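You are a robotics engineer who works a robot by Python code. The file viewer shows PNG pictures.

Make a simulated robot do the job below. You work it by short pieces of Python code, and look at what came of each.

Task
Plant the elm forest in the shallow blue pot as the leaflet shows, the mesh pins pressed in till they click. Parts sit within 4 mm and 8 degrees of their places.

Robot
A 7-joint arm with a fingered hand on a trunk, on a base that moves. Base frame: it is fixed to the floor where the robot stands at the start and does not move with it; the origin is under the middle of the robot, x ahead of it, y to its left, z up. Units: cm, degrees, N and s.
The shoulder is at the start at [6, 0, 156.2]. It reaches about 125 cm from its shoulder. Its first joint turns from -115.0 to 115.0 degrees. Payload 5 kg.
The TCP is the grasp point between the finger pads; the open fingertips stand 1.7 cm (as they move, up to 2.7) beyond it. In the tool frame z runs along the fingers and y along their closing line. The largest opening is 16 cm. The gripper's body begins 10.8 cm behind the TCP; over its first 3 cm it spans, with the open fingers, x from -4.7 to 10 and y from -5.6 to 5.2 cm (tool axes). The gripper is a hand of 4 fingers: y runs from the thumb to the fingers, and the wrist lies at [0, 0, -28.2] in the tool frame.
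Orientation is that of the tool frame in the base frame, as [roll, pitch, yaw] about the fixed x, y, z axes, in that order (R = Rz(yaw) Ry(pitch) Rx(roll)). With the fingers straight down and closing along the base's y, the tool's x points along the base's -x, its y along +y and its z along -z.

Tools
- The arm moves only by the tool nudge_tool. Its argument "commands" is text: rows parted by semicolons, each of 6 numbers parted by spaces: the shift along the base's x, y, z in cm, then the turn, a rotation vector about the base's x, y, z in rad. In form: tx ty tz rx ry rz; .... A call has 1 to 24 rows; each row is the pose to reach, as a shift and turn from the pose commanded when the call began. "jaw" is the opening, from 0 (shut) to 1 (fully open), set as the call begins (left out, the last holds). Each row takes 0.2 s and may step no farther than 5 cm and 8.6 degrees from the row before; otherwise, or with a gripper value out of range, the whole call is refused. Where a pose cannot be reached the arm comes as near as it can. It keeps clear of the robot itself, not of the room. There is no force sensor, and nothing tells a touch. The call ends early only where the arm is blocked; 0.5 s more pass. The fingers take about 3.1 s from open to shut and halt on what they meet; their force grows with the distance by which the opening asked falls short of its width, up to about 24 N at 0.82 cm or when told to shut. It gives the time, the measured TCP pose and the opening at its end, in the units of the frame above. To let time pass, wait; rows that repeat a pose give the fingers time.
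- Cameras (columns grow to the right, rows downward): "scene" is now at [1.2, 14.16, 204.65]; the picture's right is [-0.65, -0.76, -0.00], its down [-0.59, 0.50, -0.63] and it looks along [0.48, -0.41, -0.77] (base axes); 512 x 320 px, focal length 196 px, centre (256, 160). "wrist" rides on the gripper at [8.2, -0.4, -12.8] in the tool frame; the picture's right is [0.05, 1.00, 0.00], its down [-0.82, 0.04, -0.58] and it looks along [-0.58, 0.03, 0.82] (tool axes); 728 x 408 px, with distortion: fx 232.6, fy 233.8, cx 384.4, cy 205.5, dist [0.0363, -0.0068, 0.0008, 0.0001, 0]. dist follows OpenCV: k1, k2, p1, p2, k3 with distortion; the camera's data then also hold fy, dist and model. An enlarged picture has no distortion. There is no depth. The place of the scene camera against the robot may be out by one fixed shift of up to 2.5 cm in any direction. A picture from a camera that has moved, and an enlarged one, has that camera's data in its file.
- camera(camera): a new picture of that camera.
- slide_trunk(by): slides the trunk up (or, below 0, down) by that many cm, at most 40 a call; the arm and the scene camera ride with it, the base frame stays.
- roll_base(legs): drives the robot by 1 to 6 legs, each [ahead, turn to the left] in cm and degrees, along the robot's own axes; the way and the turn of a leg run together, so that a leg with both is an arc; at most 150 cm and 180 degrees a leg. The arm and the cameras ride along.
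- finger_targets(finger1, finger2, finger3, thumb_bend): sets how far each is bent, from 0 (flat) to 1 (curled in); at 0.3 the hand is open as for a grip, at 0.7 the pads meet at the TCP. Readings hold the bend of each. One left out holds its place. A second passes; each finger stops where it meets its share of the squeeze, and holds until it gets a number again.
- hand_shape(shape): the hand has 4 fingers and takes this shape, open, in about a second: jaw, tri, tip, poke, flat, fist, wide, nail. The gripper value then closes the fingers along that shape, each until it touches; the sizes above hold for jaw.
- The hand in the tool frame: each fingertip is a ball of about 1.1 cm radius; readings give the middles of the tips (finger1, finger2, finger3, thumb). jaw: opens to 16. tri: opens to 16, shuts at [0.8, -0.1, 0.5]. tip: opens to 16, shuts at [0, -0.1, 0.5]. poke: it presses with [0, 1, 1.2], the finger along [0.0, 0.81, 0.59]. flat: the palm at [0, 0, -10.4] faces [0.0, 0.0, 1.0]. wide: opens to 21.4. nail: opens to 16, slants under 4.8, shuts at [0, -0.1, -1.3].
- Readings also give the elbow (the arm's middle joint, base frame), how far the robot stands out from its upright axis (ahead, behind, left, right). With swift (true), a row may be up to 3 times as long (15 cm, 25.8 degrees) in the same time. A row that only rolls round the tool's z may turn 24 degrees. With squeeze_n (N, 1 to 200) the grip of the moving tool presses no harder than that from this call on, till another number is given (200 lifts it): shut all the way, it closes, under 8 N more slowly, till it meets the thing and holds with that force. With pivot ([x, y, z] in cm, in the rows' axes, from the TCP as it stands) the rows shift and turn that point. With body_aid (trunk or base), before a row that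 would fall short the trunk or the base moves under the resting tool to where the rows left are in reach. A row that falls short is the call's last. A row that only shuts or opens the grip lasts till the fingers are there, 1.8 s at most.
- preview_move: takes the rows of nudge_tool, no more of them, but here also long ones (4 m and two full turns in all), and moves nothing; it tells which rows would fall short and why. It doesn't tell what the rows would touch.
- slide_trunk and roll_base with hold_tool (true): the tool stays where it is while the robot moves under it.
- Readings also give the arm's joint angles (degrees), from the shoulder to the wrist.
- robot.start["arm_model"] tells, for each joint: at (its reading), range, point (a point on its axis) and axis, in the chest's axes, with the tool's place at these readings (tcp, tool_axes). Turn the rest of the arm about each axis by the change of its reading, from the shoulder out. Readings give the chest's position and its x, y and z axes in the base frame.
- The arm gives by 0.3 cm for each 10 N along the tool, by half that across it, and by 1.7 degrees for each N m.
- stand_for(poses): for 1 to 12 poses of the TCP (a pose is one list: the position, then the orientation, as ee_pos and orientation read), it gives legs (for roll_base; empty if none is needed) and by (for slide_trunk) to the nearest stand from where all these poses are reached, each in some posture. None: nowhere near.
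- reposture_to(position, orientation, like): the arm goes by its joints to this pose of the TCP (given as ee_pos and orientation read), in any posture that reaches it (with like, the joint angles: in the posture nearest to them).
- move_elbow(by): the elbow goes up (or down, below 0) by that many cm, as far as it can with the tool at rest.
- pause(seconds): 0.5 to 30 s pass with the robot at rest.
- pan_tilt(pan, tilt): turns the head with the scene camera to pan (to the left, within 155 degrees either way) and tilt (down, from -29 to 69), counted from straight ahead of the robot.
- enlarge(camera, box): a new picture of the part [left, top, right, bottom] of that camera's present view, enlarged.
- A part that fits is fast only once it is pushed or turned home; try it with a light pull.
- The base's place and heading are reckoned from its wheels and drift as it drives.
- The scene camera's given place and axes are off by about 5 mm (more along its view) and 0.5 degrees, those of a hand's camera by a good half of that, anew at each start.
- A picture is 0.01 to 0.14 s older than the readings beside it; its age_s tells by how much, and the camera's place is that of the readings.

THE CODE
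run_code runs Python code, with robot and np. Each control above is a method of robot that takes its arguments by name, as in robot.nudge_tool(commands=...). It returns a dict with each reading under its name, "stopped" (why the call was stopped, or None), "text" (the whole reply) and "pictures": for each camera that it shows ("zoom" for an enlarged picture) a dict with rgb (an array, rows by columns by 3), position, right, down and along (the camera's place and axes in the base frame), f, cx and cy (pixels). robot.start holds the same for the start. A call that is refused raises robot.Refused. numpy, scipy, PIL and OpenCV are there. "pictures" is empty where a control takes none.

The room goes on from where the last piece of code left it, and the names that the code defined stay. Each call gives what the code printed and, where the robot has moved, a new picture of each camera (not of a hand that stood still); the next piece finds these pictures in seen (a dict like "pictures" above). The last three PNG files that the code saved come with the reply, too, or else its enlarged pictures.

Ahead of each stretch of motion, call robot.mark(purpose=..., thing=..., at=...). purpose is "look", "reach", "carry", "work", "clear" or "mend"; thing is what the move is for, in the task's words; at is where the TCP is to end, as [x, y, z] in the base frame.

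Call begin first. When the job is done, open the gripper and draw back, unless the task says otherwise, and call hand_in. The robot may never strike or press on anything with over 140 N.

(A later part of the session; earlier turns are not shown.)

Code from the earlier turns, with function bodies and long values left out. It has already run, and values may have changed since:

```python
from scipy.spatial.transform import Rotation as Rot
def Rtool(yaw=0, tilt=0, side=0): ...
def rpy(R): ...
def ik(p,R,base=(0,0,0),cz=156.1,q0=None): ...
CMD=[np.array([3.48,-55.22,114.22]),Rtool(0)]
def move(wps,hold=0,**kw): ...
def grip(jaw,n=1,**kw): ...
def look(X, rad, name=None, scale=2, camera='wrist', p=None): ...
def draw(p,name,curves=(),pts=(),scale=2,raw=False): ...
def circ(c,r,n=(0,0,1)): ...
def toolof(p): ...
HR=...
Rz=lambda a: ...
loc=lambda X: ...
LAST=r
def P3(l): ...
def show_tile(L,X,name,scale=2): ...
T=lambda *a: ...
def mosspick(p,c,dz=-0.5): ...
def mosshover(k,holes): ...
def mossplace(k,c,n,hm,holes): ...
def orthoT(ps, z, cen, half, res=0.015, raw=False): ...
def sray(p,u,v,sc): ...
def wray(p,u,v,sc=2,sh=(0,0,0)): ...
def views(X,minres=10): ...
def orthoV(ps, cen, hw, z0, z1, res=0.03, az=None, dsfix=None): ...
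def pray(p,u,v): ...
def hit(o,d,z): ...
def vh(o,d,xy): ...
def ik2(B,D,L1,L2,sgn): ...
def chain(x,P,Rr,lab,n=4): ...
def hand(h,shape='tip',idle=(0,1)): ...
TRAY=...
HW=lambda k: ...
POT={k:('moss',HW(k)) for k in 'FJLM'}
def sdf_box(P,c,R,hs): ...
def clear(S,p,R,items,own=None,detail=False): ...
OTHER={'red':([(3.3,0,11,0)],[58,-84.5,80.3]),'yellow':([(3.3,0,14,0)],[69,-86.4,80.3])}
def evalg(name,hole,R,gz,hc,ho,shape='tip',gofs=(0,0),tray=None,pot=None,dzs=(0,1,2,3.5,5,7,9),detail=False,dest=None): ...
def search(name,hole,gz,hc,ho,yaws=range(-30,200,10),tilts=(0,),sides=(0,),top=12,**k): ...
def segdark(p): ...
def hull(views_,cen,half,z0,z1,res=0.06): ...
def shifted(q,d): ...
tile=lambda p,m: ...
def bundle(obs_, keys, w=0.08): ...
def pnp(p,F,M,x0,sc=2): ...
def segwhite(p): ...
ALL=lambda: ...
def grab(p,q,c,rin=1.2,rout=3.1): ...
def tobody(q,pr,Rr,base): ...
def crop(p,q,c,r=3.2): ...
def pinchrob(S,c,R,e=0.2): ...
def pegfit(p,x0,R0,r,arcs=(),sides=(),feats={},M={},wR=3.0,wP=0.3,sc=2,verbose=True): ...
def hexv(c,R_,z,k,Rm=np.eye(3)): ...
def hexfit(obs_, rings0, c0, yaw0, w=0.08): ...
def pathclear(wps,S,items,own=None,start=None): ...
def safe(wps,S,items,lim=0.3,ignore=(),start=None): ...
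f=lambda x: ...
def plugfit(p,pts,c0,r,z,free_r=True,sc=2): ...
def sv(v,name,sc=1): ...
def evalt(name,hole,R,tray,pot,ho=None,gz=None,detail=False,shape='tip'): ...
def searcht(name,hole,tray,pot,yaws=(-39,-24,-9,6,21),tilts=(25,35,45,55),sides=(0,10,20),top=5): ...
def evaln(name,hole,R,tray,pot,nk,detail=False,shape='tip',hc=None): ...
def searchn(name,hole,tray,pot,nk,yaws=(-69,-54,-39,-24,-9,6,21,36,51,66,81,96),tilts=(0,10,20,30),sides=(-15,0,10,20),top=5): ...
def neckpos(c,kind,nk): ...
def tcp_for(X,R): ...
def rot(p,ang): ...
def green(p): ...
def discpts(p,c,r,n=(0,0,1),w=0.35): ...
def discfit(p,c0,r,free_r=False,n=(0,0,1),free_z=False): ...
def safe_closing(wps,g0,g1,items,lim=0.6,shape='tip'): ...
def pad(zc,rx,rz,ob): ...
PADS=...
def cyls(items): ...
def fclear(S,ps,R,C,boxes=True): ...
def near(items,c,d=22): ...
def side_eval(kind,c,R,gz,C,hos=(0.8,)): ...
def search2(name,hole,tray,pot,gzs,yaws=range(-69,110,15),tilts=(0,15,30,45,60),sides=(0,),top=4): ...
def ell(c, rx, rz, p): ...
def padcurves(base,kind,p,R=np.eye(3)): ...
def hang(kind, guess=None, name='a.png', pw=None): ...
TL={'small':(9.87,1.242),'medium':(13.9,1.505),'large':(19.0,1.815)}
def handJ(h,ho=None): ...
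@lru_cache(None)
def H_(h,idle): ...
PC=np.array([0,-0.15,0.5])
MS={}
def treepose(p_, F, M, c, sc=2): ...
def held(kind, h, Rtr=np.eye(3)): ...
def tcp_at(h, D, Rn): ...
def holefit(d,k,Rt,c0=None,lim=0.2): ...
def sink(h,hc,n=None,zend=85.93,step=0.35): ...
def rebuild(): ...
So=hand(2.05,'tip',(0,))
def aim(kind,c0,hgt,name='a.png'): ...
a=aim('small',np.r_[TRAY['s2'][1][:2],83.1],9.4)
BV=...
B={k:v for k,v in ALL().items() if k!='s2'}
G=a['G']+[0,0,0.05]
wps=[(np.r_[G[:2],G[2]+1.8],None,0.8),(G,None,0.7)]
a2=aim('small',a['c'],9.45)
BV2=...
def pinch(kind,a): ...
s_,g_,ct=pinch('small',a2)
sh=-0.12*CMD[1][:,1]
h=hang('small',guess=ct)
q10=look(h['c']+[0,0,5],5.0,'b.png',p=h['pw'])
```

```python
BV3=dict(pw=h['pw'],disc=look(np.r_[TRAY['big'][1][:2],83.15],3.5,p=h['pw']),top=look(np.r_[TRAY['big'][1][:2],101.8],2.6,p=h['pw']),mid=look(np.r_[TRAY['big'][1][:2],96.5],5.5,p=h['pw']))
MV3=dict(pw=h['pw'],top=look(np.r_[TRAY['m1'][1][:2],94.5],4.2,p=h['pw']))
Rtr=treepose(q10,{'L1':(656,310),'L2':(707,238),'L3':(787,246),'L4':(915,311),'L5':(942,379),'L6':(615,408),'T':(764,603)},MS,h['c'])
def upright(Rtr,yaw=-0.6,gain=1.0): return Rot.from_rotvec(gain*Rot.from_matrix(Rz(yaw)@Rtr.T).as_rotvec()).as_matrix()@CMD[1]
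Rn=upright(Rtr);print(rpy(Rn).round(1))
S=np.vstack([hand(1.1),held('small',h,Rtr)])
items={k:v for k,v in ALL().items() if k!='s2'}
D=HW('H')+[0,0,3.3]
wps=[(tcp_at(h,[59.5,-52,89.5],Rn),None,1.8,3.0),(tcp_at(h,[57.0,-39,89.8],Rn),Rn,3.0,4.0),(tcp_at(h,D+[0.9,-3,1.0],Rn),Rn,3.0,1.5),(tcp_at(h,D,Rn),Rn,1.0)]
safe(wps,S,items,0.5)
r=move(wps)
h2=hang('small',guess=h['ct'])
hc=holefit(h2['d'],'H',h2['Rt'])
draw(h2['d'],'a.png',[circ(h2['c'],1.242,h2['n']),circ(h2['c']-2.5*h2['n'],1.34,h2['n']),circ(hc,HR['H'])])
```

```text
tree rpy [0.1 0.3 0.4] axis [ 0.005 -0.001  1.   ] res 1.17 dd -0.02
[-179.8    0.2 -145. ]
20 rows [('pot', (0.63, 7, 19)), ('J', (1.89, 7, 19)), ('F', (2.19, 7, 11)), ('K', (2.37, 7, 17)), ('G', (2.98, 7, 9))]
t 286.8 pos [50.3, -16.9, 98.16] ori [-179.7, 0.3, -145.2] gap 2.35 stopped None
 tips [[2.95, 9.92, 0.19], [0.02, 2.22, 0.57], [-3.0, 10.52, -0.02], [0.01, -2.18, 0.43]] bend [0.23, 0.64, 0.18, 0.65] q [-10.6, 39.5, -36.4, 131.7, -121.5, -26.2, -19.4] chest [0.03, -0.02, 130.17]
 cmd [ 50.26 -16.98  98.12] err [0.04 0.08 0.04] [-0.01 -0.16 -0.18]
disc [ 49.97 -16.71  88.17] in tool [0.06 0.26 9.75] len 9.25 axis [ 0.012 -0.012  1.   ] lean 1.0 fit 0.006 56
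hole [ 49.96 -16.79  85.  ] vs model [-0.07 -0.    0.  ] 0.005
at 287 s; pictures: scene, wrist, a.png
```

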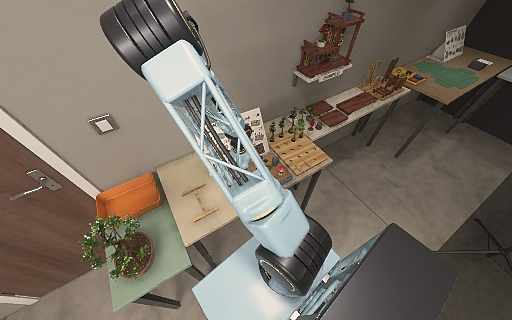

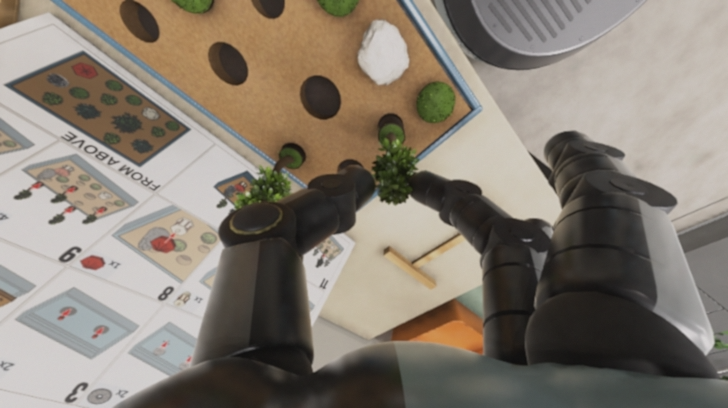

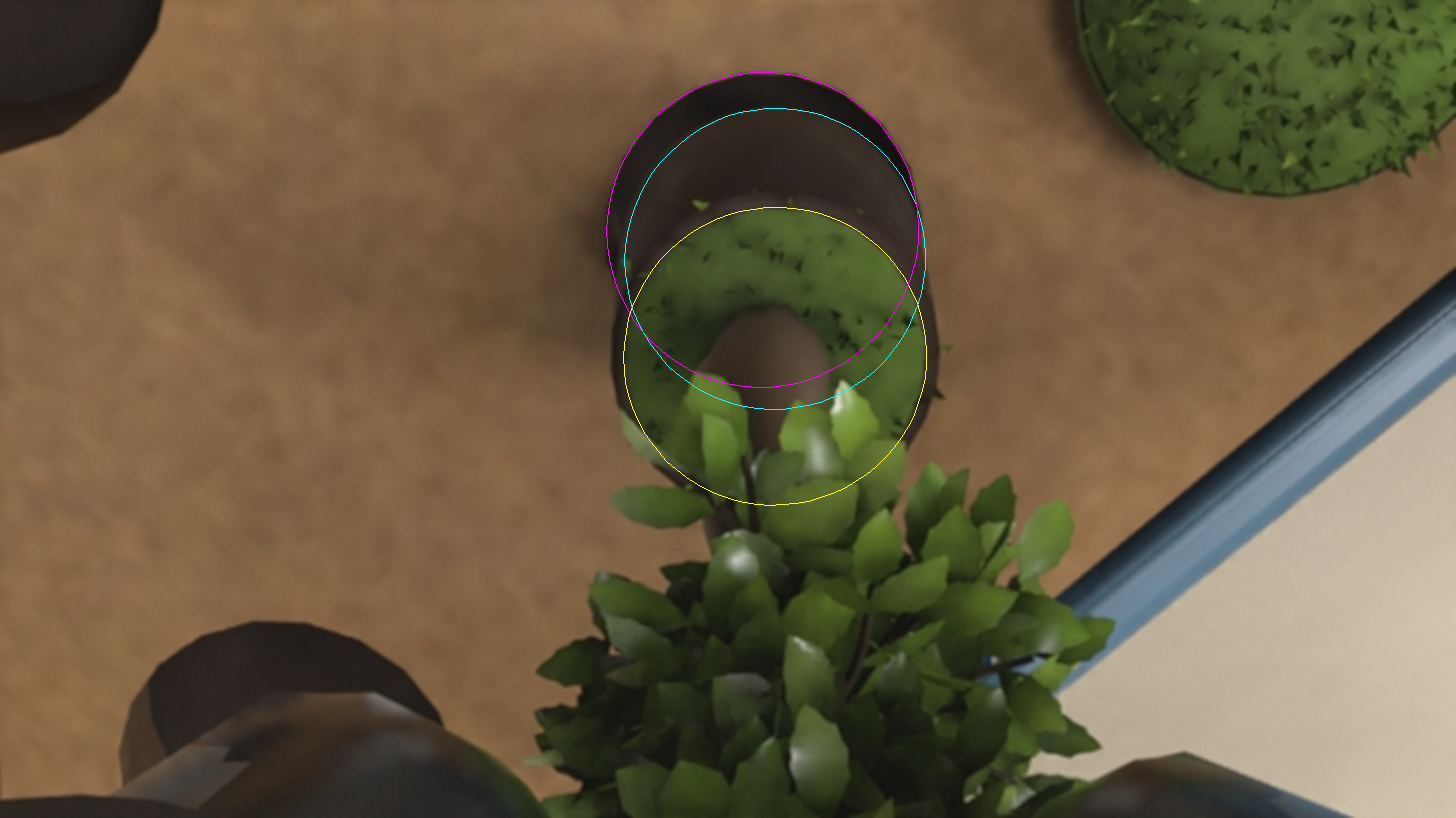

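```python
r=move(sink(h2,hc,[0.003,-0.003,1],zend=85.92))
h3=hang('small',guess=h2['ct'],name=None)
assert np.linalg.norm((h3['ct']-h2['ct'])[:2])<0.3 and h3['c'][2]<86.15
def release(kind,k,h3,jaw,n=3):
    robot.mark(purpose='clear',thing=kind+' tree',at=list(CMD[0]+[0,0,4]))
    r=grip(jaw,n=n);rd=TL[kind][1]
    pw=robot.camera(camera='wrist')['pictures']['wrist']
    d=look(h3['c'],rd*2.2,p=pw);c=discfit(d,h3['c'],rd,free_z=True)[0];print('disc',c.round(2))
    hc=holefit(d,k,toolof(pw)[1])
    q=look(c+[0,0,TL[kind][0]*0.53],TL[kind][0]*0.53,'a.png',p=pw)
    return c,q,pw
cH,qH,pw=release('small','H',h3,0.26)
```

```text
corr [ 0.   -0.09  0.  ] down -2.25
t 288.5 pos [50.29, -16.97, 95.75] ori [-179.8, 0.3, -145.2] gap 2.35 stopped None
 tips [[2.95, 9.92, 0.19], [0.02, 2.22, 0.57], [-3.0, 10.52, -0.02], [0.01, -2.18, 0.43]] bend [0.23, 0.64, 0.18, 0.65] q [-7.8, 41.6, -33.1, 131.2, -117.9, -24.2, -22.7] chest [0.04, -0.03, 130.17]
 cmd [ 50.26 -17.06  95.88] err [ 0.03  0.09 -0.13] [ 0.07 -0.1  -0.18]
disc [ 50.15 -16.88  85.97] in tool [0.03 0.27 9.8 ] len 9.3 axis [ 0.01  -0.015  1.   ] lean 1.0 fit 0.006 55
t 290.6 pos [50.28, -16.99, 95.8] ori [-179.8, 0.3, -145.2] gap 4.17 stopped None
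 tips [[2.97, 12.18, -1.18], [0.02, 3.03, 0.59], [-3.04, 12.59, -1.51], [-0.03, -3.31, 0.37]] bend [0.03, 0.6, 0.02, 0.6] q [-7.8, 41.6, -33.1, 131.2, -117.9, -24.2, -22.8] chest [0.03, -0.02, 130.17]
 cmd [ 50.26 -17.06  95.88] err [ 0.02  0.07 -0.08] [ 0.07 -0.1  -0.18]
disc [ 50.08 -16.7   85.83]
hole [ 50.1  -16.87  85.  ] vs model [ 0.06 -0.08  0.  ] 0.008
at 291 s; pictures: scene, wrist, a.png
```

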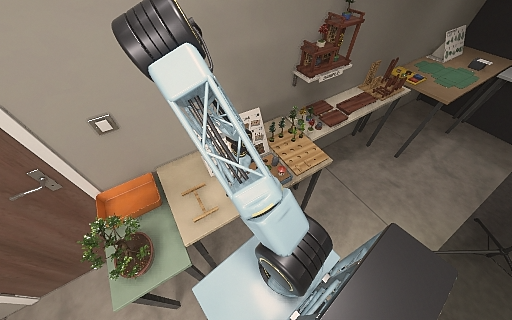

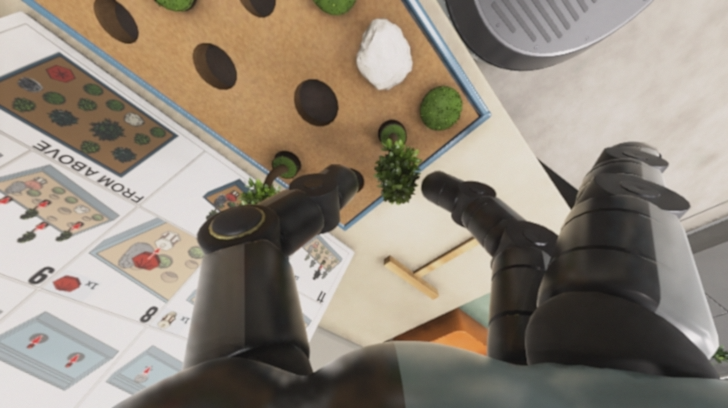

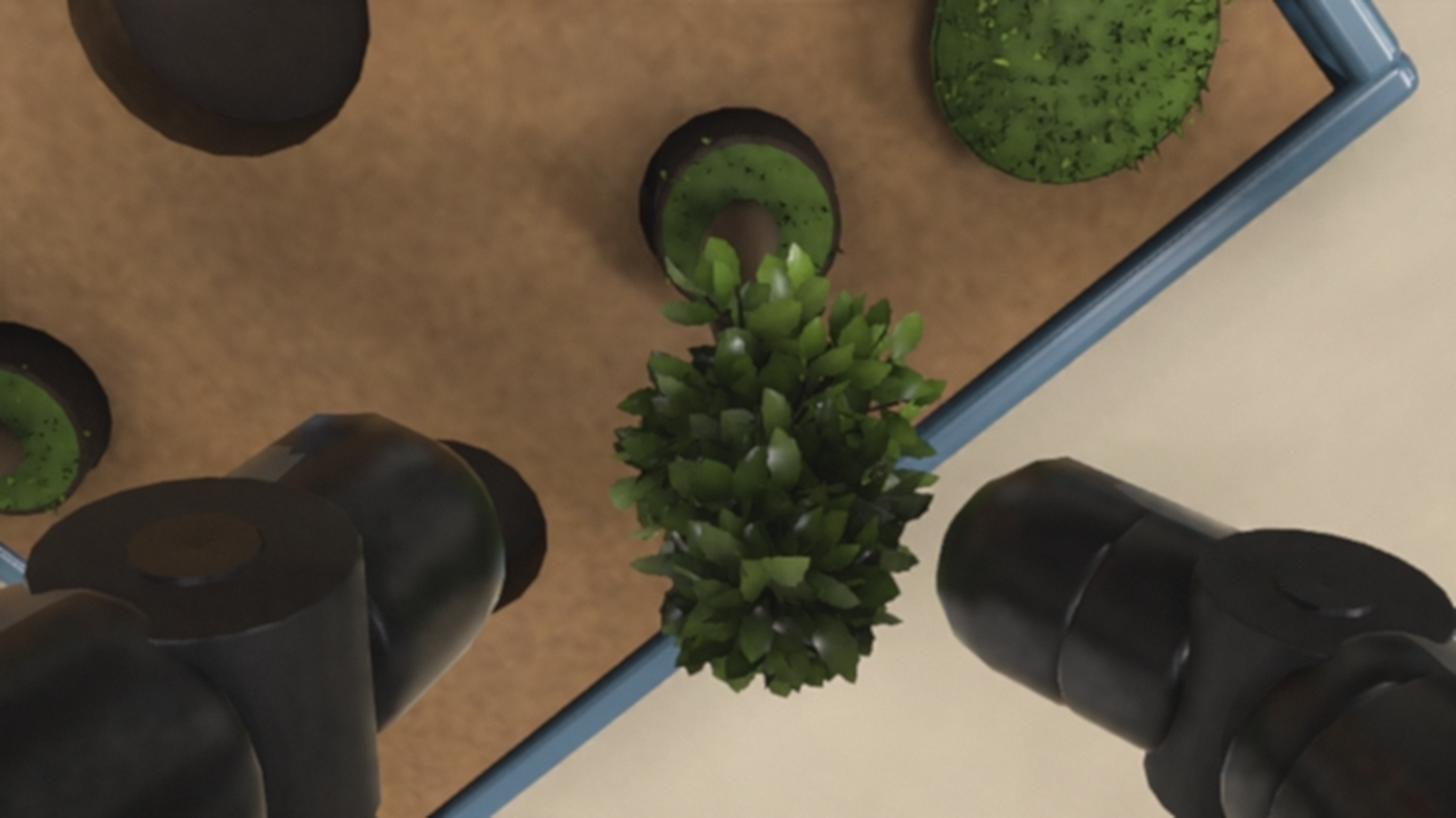

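```python
treepose(qH,{'L1':(660,310),'L2':(713,237),'L3':(794,243),'L4':(917,313),'L5':(946,384),'L6':(617,405),'T':(770,603)},MS,cH)
POT['H']=('small',HW('H')-[0,0,0.6]);del TRAY['s2']
bB=[]
for V in (BV,BV2,BV3):
    c=discfit(V['disc'],np.r_[TRAY['big'][1][:2],83.1],1.815)[0];V['c']=c;print(c.round(2),discfit(V['disc'],c,1.815,free_z=True)[0].round(2))
draw(BV3['top'],'a.png',padcurves(BV3['c']-[0,0,1.5],'large',BV3['top']))
draw(BV3['mid'],'b.png',padcurves(BV3['c']-[0,0,1.5],'large',BV3['mid']))
draw(BV['top'],'c.png',padcurves(BV['c']-[0,0,1.5],'large',BV['top']))
```

```text
tree rpy [-0.   0.1 -1.4] axis [0.001 0.    1.   ] res 1.0 dd -0.09
[ 67.11 -73.53  83.1 ] [ 66.96 -73.45  83.42]
[ 66.93 -73.6   83.1 ] [ 66.83 -73.55  83.29]
[ 66.9  -73.51  83.1 ] [ 66.83 -73.47  83.25]
at 291 s; pictures: a.png, b.png, c.png
```

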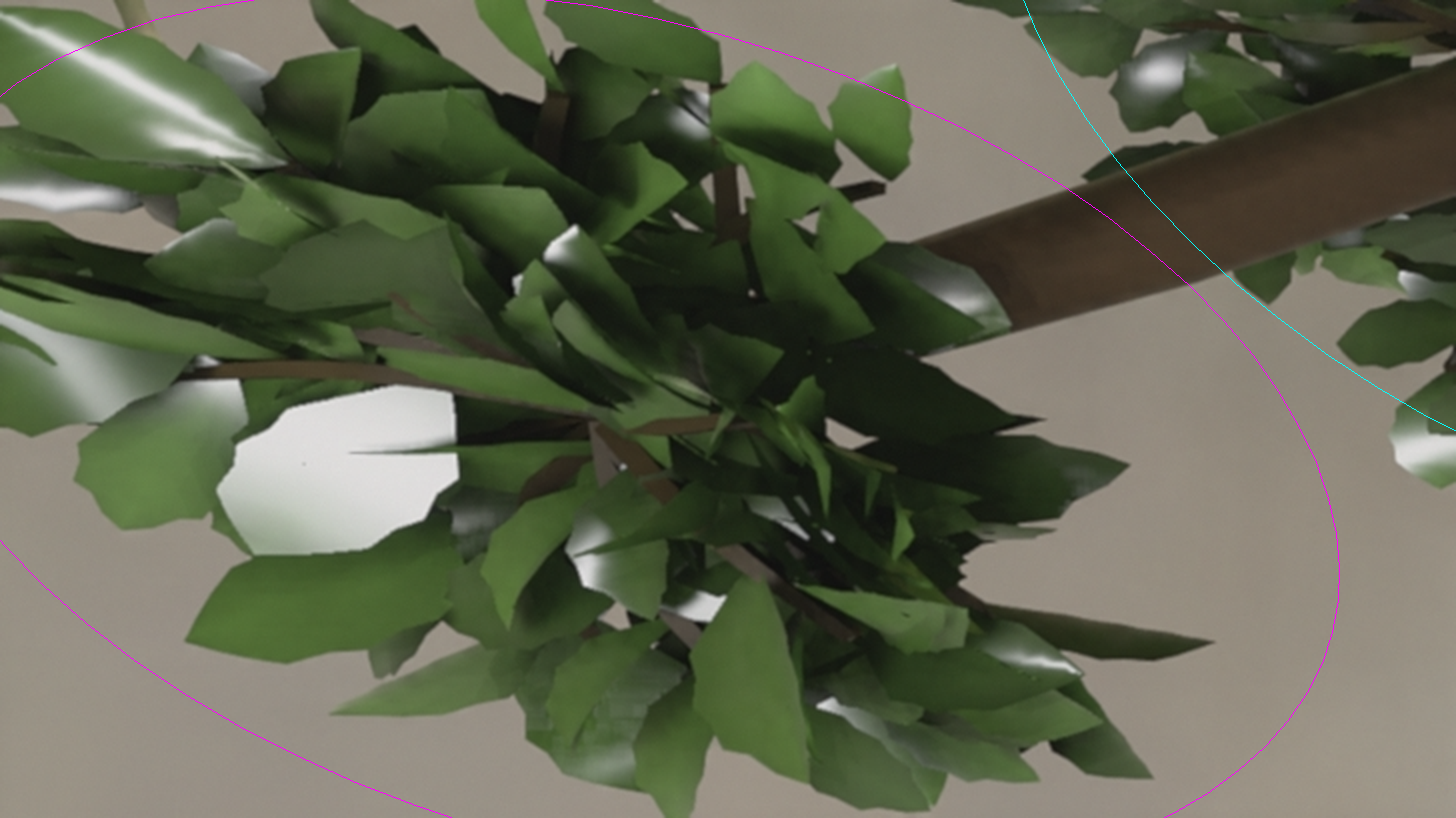

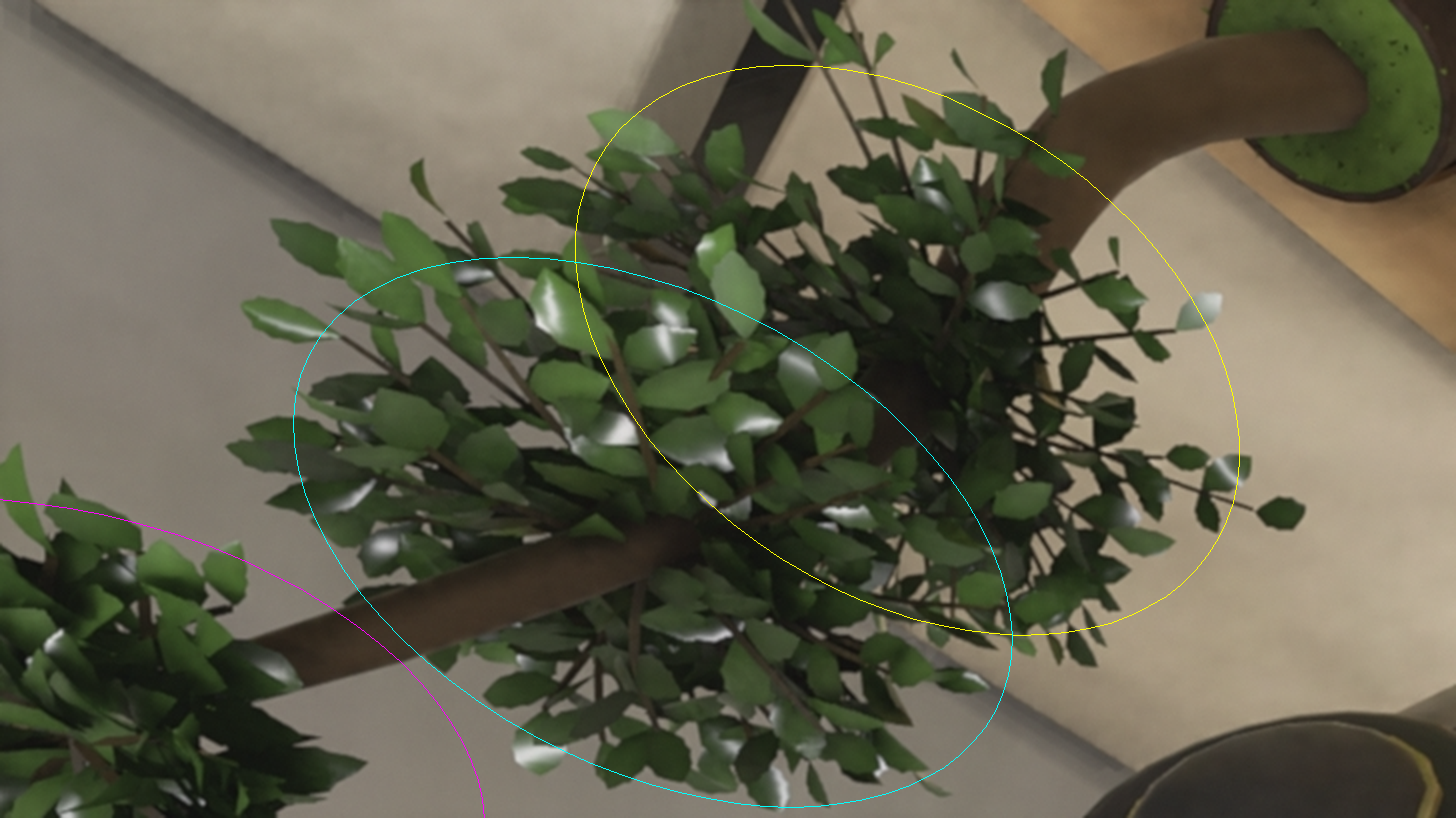

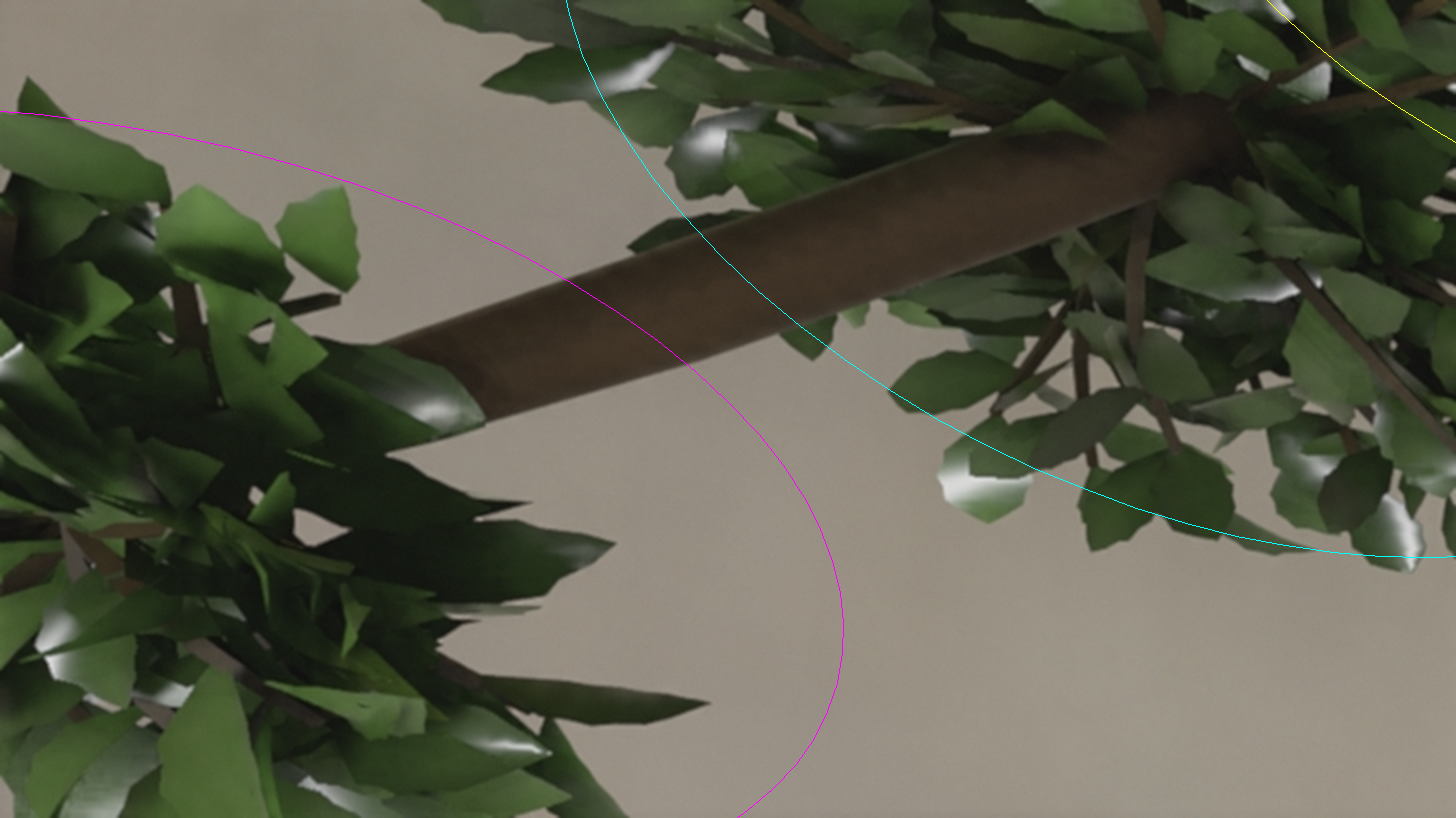

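```python
TRAY['big']=('large',[66.85,-73.52,81.65]);TRAY['m1']=('medium',[69.18,-56.74,81.65]);TRAY['m2']=('medium',[68.14,-64.62,81.65])
PADS['large']=[(13.25,3.15,1.4,0.6),(16.95,2.65,1.15,0.85),(20.65,1.7,1.1,0.0)];PADS['medium']=[(10.15,2.35,1.1,0.4),(12.85,2.0,0.9,0.6),(15.45,1.35,0.9,0.0)];rebuild()
GH={'small':(9.45,1.1,2.05),'medium':(13.4,1.3,2.3),'large':(18.5,1.6,2.7)}
def evtop(kind,c,R,C):
    g0,hc_,ho=GH[kind];g=np.array(c)+[0,0,1.5+g0]-R@PC
    return round(min(fclear(hand(ho,'tip',(0,)),g+np.outer([0,1.5,3,4.5],[0,0,1]),R,C),fclear(hand(hc_),g+np.outer([0,2,4],[0,0,1]),R,C)),2)
def search3(name,hole,tray,pot,yaws=range(-24,115,10),tilts=(0,10,20,30),top=6):
    kind,c=tray[name];d=HW(hole)-[0,0,0.6];B={k:v for k,v in {**tray,**pot,**OTHER}.items() if k!=name}
    C1,C2=cyls(near(B,c)),cyls(near(B,d));o=[]
    for y in yaws:
        for t in tilts:
            R=Rtool(y,t,0);a_,b_=evtop(kind,c,R,C1),evtop(kind,d,R,C2)
            q,e=ik(np.array(c)+[0,0,1.5+GH[kind][0]+5]-R@PC,R,cz=130.0)
            o.append((min(a_,b_),y,t,a_,b_,'q4',round(q[3]),round(e,2)))
    o.sort(reverse=True)
    for x in o[:top]: print('  ',x)
    print('   near 36/0:',[x for x in o if x[2]==0 and 15<x[1]<57])
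    return o
tr=dict(TRAY);po=dict(POT)
for name,hole in [('s3','I'),('s4','B'),('m1','C'),('m2','D'),('big','E')]:
    print(name,hole);o=search3(name,hole,tr,po)
    po[hole]=(tr[name][0],HW(hole)-[0,0,0.6]);del tr[name]
```

```text
s3 I
   (1.23, 16, 0, 1.25, 1.23, 'q4', 62, np.float64(0.0))
   (1.2, 36, 30, 1.2, 5.47, 'q4', 60, np.float64(0.0))
   (1.2, 26, 20, 1.2, 3.63, 'q4', 66, np.float64(0.0))
   (1.14, 26, 10, 1.14, 3.41, 'q4', 64, np.float64(0.0))
   (1.01, 16, 10, 1.01, 1.79, 'q4', 67, np.float64(0.0))
   (0.84, 96, 0, 0.84, 6.26, 'q4', 62, np.float64(0.0))
   near 36/0: [(1.23, 16, 0, 1.25, 1.23, 'q4', 62, np.float64(0.0)), (0.4, 26, 0, 0.4, 3.17, 'q4', 62, np.float64(0.0)), (-0.69, 36, 0, -0.69, 4.95, 'q4', 62, np.float64(0.0)), (-1.63, 46, 0, -1.63, 5.91, 'q4', 62, np.float64(0.0)), (-1.95, 56, 0, -1.95, 6.28, 'q4', 62, np.float64(0.0))]
s4 B
   (2.0, -14, 30, 2.0, 2.01, 'q4', 75, np.float64(0.0))
   (1.97, -4, 30, 2.2, 1.97, 'q4', 70, np.float64(0.0))
   (1.71, -4, 20, 2.22, 1.71, 'q4', 65, np.float64(0.0))
   (1.64, -14, 20, 1.64, 1.96, 'q4', 68, np.float64(0.0))
   (1.6, 6, 20, 2.23, 1.6, 'q4', 61, np.float64(0.0))
   (1.6, 6, 10, 2.27, 1.6, 'q4', 55, np.float64(0.0))
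   near 36/0: [(0.94, 46, 0, 2.11, 0.94, 'q4', 47, np.float64(0.0)), (0.69, 16, 0, 2.48, 0.69, 'q4', 47, np.float64(0.0)), (-0.58, 56, 0, 1.79, -0.58, 'q4', 47, np.float64(0.0)), (-0.79, 36, 0, 2.07, -0.79, 'q4', 47, np.float64(0.0)), (-0.99, 26, 0, 2.2, -0.99, 'q4', 47, np.float64(0.0))]
m1 C
   (3.39, 56, 0, 3.73, 3.39, 'q4', 67, np.float64(0.0))
   (3.28, 106, 20, 3.28, 3.28, 'q4', 39, np.float64(0.0))
   (3.18, 46, 0, 3.18, 3.31, 'q4', 67, np.float64(0.0))
   (3.16, 46, 10, 3.16, 3.3, 'q4', 67, np.float64(0.0))
   (3.09, 96, 20, 3.81, 3.09, 'q4', 44, np.float64(0.0))
   (3.09, 96, 10, 3.48, 3.09, 'q4', 57, np.float64(0.0))
   near 36/0: [(3.39, 56, 0, 3.73, 3.39, 'q4', 67, np.float64(0.0)), (3.18, 46, 0, 3.18, 3.31, 'q4', 67, np.float64(0.0)), (2.66, 36, 0, 2.66, 3.03, 'q4', 67, np.float64(0.0)), (2.19, 26, 0, 2.19, 2.87, 'q4', 67, np.float64(0.0)), (1.79, 16, 0, 1.79, 2.84, 'q4', 67, np.float64(0.0))]
m2 D
   (3.22, 56, 0, 3.28, 3.22, 'q4', 54, np.float64(0.0))
   (3.14, 106, 0, 3.14, 3.22, 'q4', 54, np.float64(0.0))
   (2.96, 96, 10, 3.09, 2.96, 'q4', 38, np.float64(0.0))
   (2.96, 96, 0, 4.05, 2.96, 'q4', 54, np.float64(0.0))
   (2.96, 66, 0, 3.89, 2.96, 'q4', 54, np.float64(0.0))
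   (2.82, 86, 10, 3.78, 2.82, 'q4', 41, np.float64(0.0))
   near 36/0: [(3.22, 56, 0, 3.28, 3.22, 'q4', 54, np.float64(0.0)), (2.55, 46, 0, 2.55, 3.53, 'q4', 54, np.float64(0.0)), (1.73, 36, 0, 1.73, 3.19, 'q4', 54, np.float64(0.0)), (0.91, 26, 0, 0.91, 2.95, 'q4', 54, np.float64(0.0)), (0.21, 16, 0, 0.21, 1.56, 'q4', 54, np.float64(0.0))]
big E
   (6.23, 86, 30, 9.72, 6.23, 'q4', 10, np.float64(7.37))
   (6.22, 86, 20, 10.05, 6.22, 'q4', 10, np.float64(4.71))
   (6.21, 86, 10, 10.46, 6.21, 'q4', 10, np.float64(2.02))
   (6.2, 86, 0, 10.8, 6.2, 'q4', 26, np.float64(0.01))
   (6.19, 76, 0, 10.29, 6.19, 'q4', 26, np.float64(0.01))
   (6.17, 76, 10, 10.28, 6.17, 'q4', 10, np.float64(1.55))
   near 36/0: [(5.15, 56, 0, 9.36, 5.15, 'q4', 26, np.float64(0.01)), (4.75, 46, 0, 8.97, 4.75, 'q4', 26, np.float64(0.01)), (4.45, 36, 0, 8.66, 4.45, 'q4', 26, np.float64(0.01)), (4.27, 26, 0, 8.45, 4.27, 'q4', 26, np.float64(0.01)), (4.24, 16, 0, 8.33, 4.24, 'q4', 26, np.float64(0.01))]
at 291 s; pictures: none, as the robot has not moved
```

```python
tr=dict(TRAY);po=dict(POT);po['I']=('small',HW('I')-[0,0,0.6]);del tr['s3']
o=search3('s4','B',tr,po,yaws=(6,16,26,36,46),tilts=(0,10,20,30),top=12)
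R3=Rtool(26,15,0)
w1=[(CMD[0]+0.3*CMD[1][:,1]+[0,0,1.0],None,1.0),(CMD[0]+0.3*CMD[1][:,1]+[0,0,3.6],None,1.3)]
safe(w1,So,ALL(),0.3)
G=np.array(TRAY['s3'][1])+[0,0,1.5+9.45]-R3@PC
wps=[(np.array([54.5,-45,100.3]),R3,4.5,4.0),(G+[-1.2,4.0,5.0],R3,3.5,2.5),(G+[0,0,3.0],R3,1.6)]
safe(wps,So,ALL(),0.8,start=[w1[-1][0],CMD[1]])
r=move(w1)
robot.mark(purpose='reach',thing='small tree',at=list(G))
r=move(wps)
a=aim('small',np.r_[TRAY['s3'][1][:2],83.1],9.45)
```

```text
(1.6, 6, 20, 2.23, 1.6, 'q4', 61, np.float64(0.0))
   (1.6, 6, 10, 2.27, 1.6, 'q4', 55, np.float64(0.0))
   (1.14, 6, 0, 2.3, 1.14, 'q4', 47, np.float64(0.0))
   (0.99, 6, 30, 2.18, 0.99, 'q4', 65, np.float64(0.0))
   (0.96, 46, 20, 3.06, 0.96, 'q4', 37, np.float64(0.0))
   (0.96, 46, 10, 3.03, 0.96, 'q4', 43, np.float64(0.0))
   (0.94, 46, 0, 2.11, 0.94, 'q4', 47, np.float64(0.0))
   (0.72, 46, 30, 3.07, 0.72, 'q4', 27, np.float64(0.01))
   (0.69, 16, 0, 2.48, 0.69, 'q4', 47, np.float64(0.0))
   (0.45, 16, 10, 2.43, 0.45, 'q4', 53, np.float64(0.0))
   (0.16, 16, 20, 2.37, 0.16, 'q4', 56, np.float64(0.0))
   (-0.15, 16, 30, 2.24, -0.15, 'q4', 58, np.float64(0.0))
   near 36/0: [(0.94, 46, 0, 2.11, 0.94, 'q4', 47, np.float64(0.0)), (0.69, 16, 0, 2.48, 0.69, 'q4', 47, np.float64(0.0)), (-0.79, 36, 0, 2.07, -0.79, 'q4', 47, np.float64(0.0)), (-0.99, 26, 0, 2.2, -0.99, 'q4', 47, np.float64(0.0))]
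4 rows [('H', (0.6, 2, 0)), ('A', (5.11, 1, 0)), ('J', (8.35, 2, 0)), ('K', (8.46, 1, 0))]
15 rows [('H', (1.5, 2, 0)), ('s3', (1.68, 1, 13)), ('big', (1.87, 1, 14)), ('s4', (2.88, 1, 14)), ('A', (5.43, 1, 0))]
t 291.9 pos [50.06, -16.99, 99.52] ori [-179.8, 0.3, -145.2] gap 4.17 stopped None
 tips [[2.97, 12.18, -1.18], [0.02, 3.03, 0.59], [-3.04, 12.59, -1.51], [-0.03, -3.31, 0.37]] bend [0.03, 0.6, 0.02, 0.6] q [-12.3, 38.3, -38.6, 131.9, -123.3, -27.7, -17.8] chest [0.05, -0.04, 130.17]
 cmd [ 50.09 -16.82  99.47] err [-0.03 -0.17  0.05] [ 0.07 -0.1  -0.18]
t 295.4 pos [59.42, -68.03, 96.15] ori [-179.9, 15.1, -154.0] gap 4.17 stopped None
 tips [[2.9, 12.51, -1.52], [0.02, 3.03, 0.59], [-3.04, 12.59, -1.51], [-0.03, -3.31, 0.37]] bend [0.01, 0.6, 0.02, 0.6] q [38.6, 69.0, -36.9, 65.2, -122.3, -63.0, -22.5] chest [0.06, 0.05, 130.25]
 cmd [ 59.42 -68.17  96.08] err [0.   0.14 0.07] [-0.04 -0.13 -0.03]
disc [ 59.73 -68.21  83.13] free z 83.21 n 53 grip point from pinch (tool) [ 0.74 -0.17  3.06]
at 295 s; pictures: scene, wrist, a.png
```

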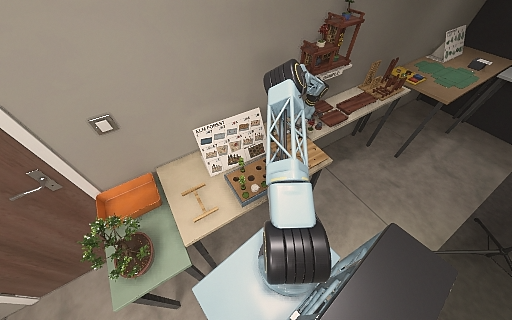

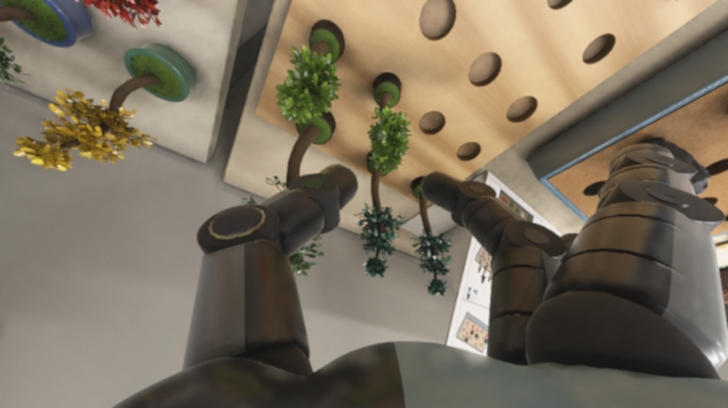

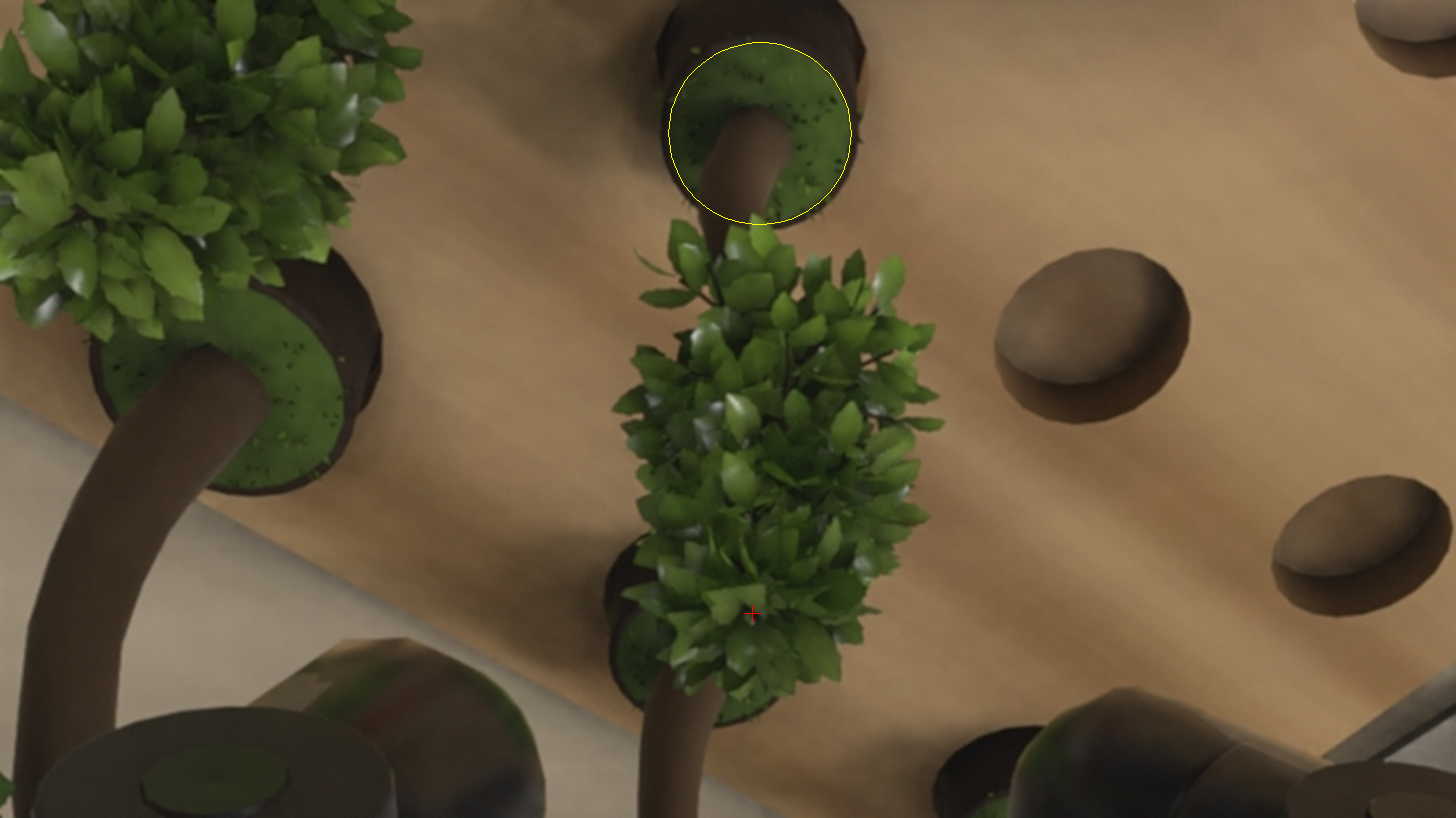

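```python
MV4=dict(pw=a['pw'],top=look(np.r_[TRAY['m2'][1][:2],94.5],4.2,p=a['pw']),top1=look(np.r_[TRAY['m1'][1][:2],94.5],4.2,p=a['pw']))
Cb=cyls(near({k:v for k,v in ALL().items() if k!='s3'},HW('B')));print('s3->B',evtop('small',HW('B')-[0,0,0.6],R3,Cb))
po=dict(POT);po['B']=('small',HW('B')-[0,0,0.6]);tr=dict(TRAY);del tr['s3'];o=search3('s4','I',tr,po,yaws=(16,26,36,46),tilts=(0,10,15,20),top=5)
B={k:v for k,v in ALL().items() if k!='s3'}
G=a['G']+[0,0,0.05]
wps=[(np.r_[G[:2],G[2]+1.8],None,0.8),(G,None,0.7)]
safe(wps,So,B,0.6)
r=move(wps)
a2=aim('small',a['c'],9.45)
```

```text
s3->B 4.77
   (3.12, 36, 10, 3.12, 4.94, 'q4', 46, np.float64(0.0))
   (3.07, 36, 15, 3.07, 5.02, 'q4', 46, np.float64(0.0))
   (3.06, 46, 20, 3.06, 4.63, 'q4', 37, np.float64(0.0))
   (3.05, 46, 15, 3.05, 4.61, 'q4', 40, np.float64(0.0))
   (3.03, 46, 10, 3.03, 4.6, 'q4', 43, np.float64(0.0))
   near 36/0: [(2.2, 26, 0, 2.2, 3.17, 'q4', 47, np.float64(0.0)), (2.11, 46, 0, 2.11, 4.59, 'q4', 47, np.float64(0.0)), (2.07, 36, 0, 2.07, 4.73, 'q4', 47, np.float64(0.0)), (1.23, 16, 0, 2.48, 1.23, 'q4', 47, np.float64(0.0))]
5 rows [('big', (1.22, 1, 4)), ('s4', (1.37, 1, 4)), ('m2', (6.42, 1, 4)), ('red', (8.01, 1, 4))]
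t 296.9 pos [59.63, -68.33, 93.1] ori [-179.8, 15.1, -154.0] gap 4.17 stopped None
 tips [[2.9, 12.51, -1.52], [0.02, 3.03, 0.59], [-3.04, 12.59, -1.51], [-0.03, -3.31, 0.37]] bend [0.01, 0.6, 0.02, 0.6] q [39.5, 71.0, -35.2, 63.9, -122.4, -61.2, -22.6] chest [0.03, -0.05, 130.06]
 cmd [ 59.57 -68.28  92.99] err [ 0.06 -0.05  0.11] [-0.13 -0.17 -0.05]
disc [ 59.72 -68.32  83.06] free z 83.06 n 57 grip point from pinch (tool) [ 0.1   0.11 -0.03]
at 297 s; pictures: scene, wrist, a.png
```

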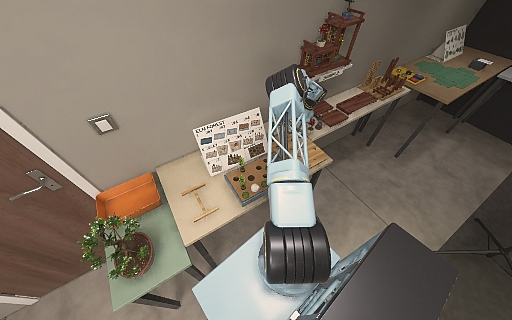

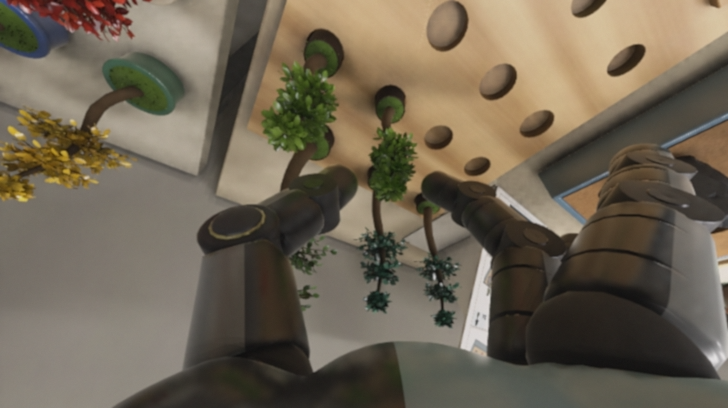

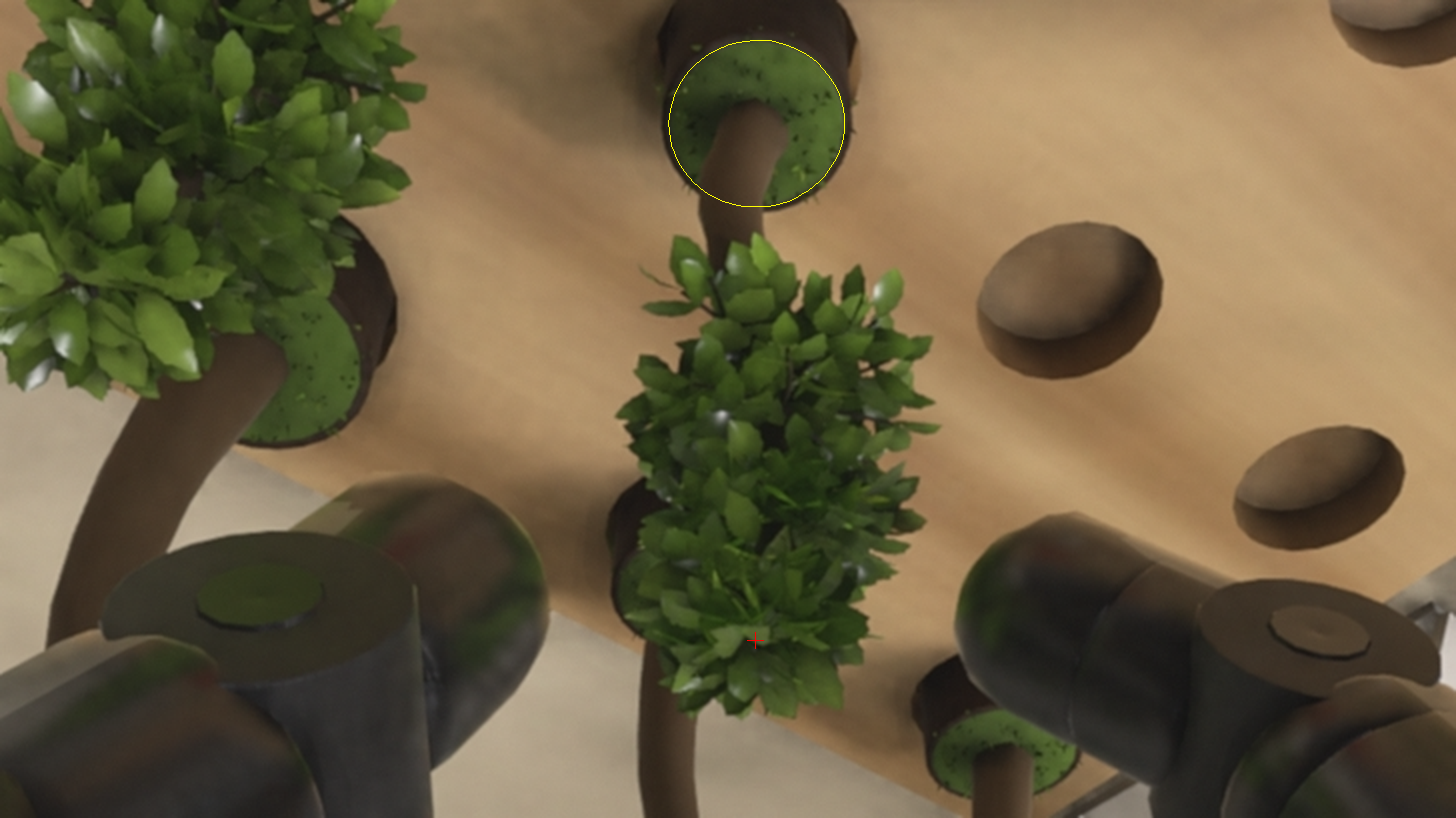

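```python
MV5=dict(pw=a2['pw'],top=look(np.r_[TRAY['m2'][1][:2],94.5],4.2,p=a2['pw']),top1=look(np.r_[TRAY['m1'][1][:2],94.5],4.2,p=a2['pw']),disc=look(np.r_[TRAY['m2'][1][:2],83.15],3.0,p=a2['pw']))
s_,g_,ct=pinch('small',a2)
ft=np.array(LAST['fingertips']);wd=ft[1,1]-ft[3,1];print('tips apart',wd)
assert s_<0.33 and 4.25<wd<4.6
robot.mark(purpose='carry',thing='small tree',at=list(HW('B')+[0,0,10.9]))
sh=-0.08*CMD[1][:,1]
r=move([(CMD[0]+sh+[0,0,0.6],None,0.2),(CMD[0]+sh+[0,0,1.6],None,0.33),(CMD[0]+sh+[0,0,3.5],None,0.6)])
h=hang('small',guess=ct)
q10=look(h['c']+[0,0,5],5.6,'b.png',p=h['pw'])
```

```text
t 299.0 pos [59.64, -68.33, 93.07] ori [-179.8, 15.1, -154.0] gap 2.21 stopped None
 tips [[3.02, 10.28, 0.01], [0.02, 2.2, 0.62], [-3.05, 10.37, 0.07], [-0.02, -2.2, 0.45]] bend [0.2, 0.65, 0.2, 0.65] q [39.5, 71.0, -35.2, 64.0, -122.4, -61.1, -22.6] chest [0.04, -0.06, 130.06]
 cmd [ 59.57 -68.28  92.99] err [ 0.07 -0.05  0.08] [-0.13 -0.17 -0.05]
plug shift [-0.02  0.27  0.01] gap 2.21
tips apart 4.4
t 301.3 pos [59.53, -68.35, 96.47] ori [-179.8, 15.1, -154.0] gap 2.21 stopped None
 tips [[3.01, 10.1, 0.07], [0.02, 2.2, 0.62], [-3.09, 9.95, 0.04], [-0.02, -2.2, 0.45]] bend [0.22, 0.65, 0.23, 0.65] q [38.9, 68.6, -36.3, 64.8, -123.1, -62.9, -22.0] chest [0.04, -0.05, 130.06]
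 cmd [ 59.61 -68.35  96.49] err [-0.08  0.   -0.02] [-0.13 -0.17 -0.05]
disc [ 59.49 -68.    86.83] in tool [2.59 0.27 9.36] len 9.2 axis [ 0.028 -0.012  1.   ] lean 1.8 fit 0.007 60
at 301 s; pictures: scene, wrist, a.png, b.png
```

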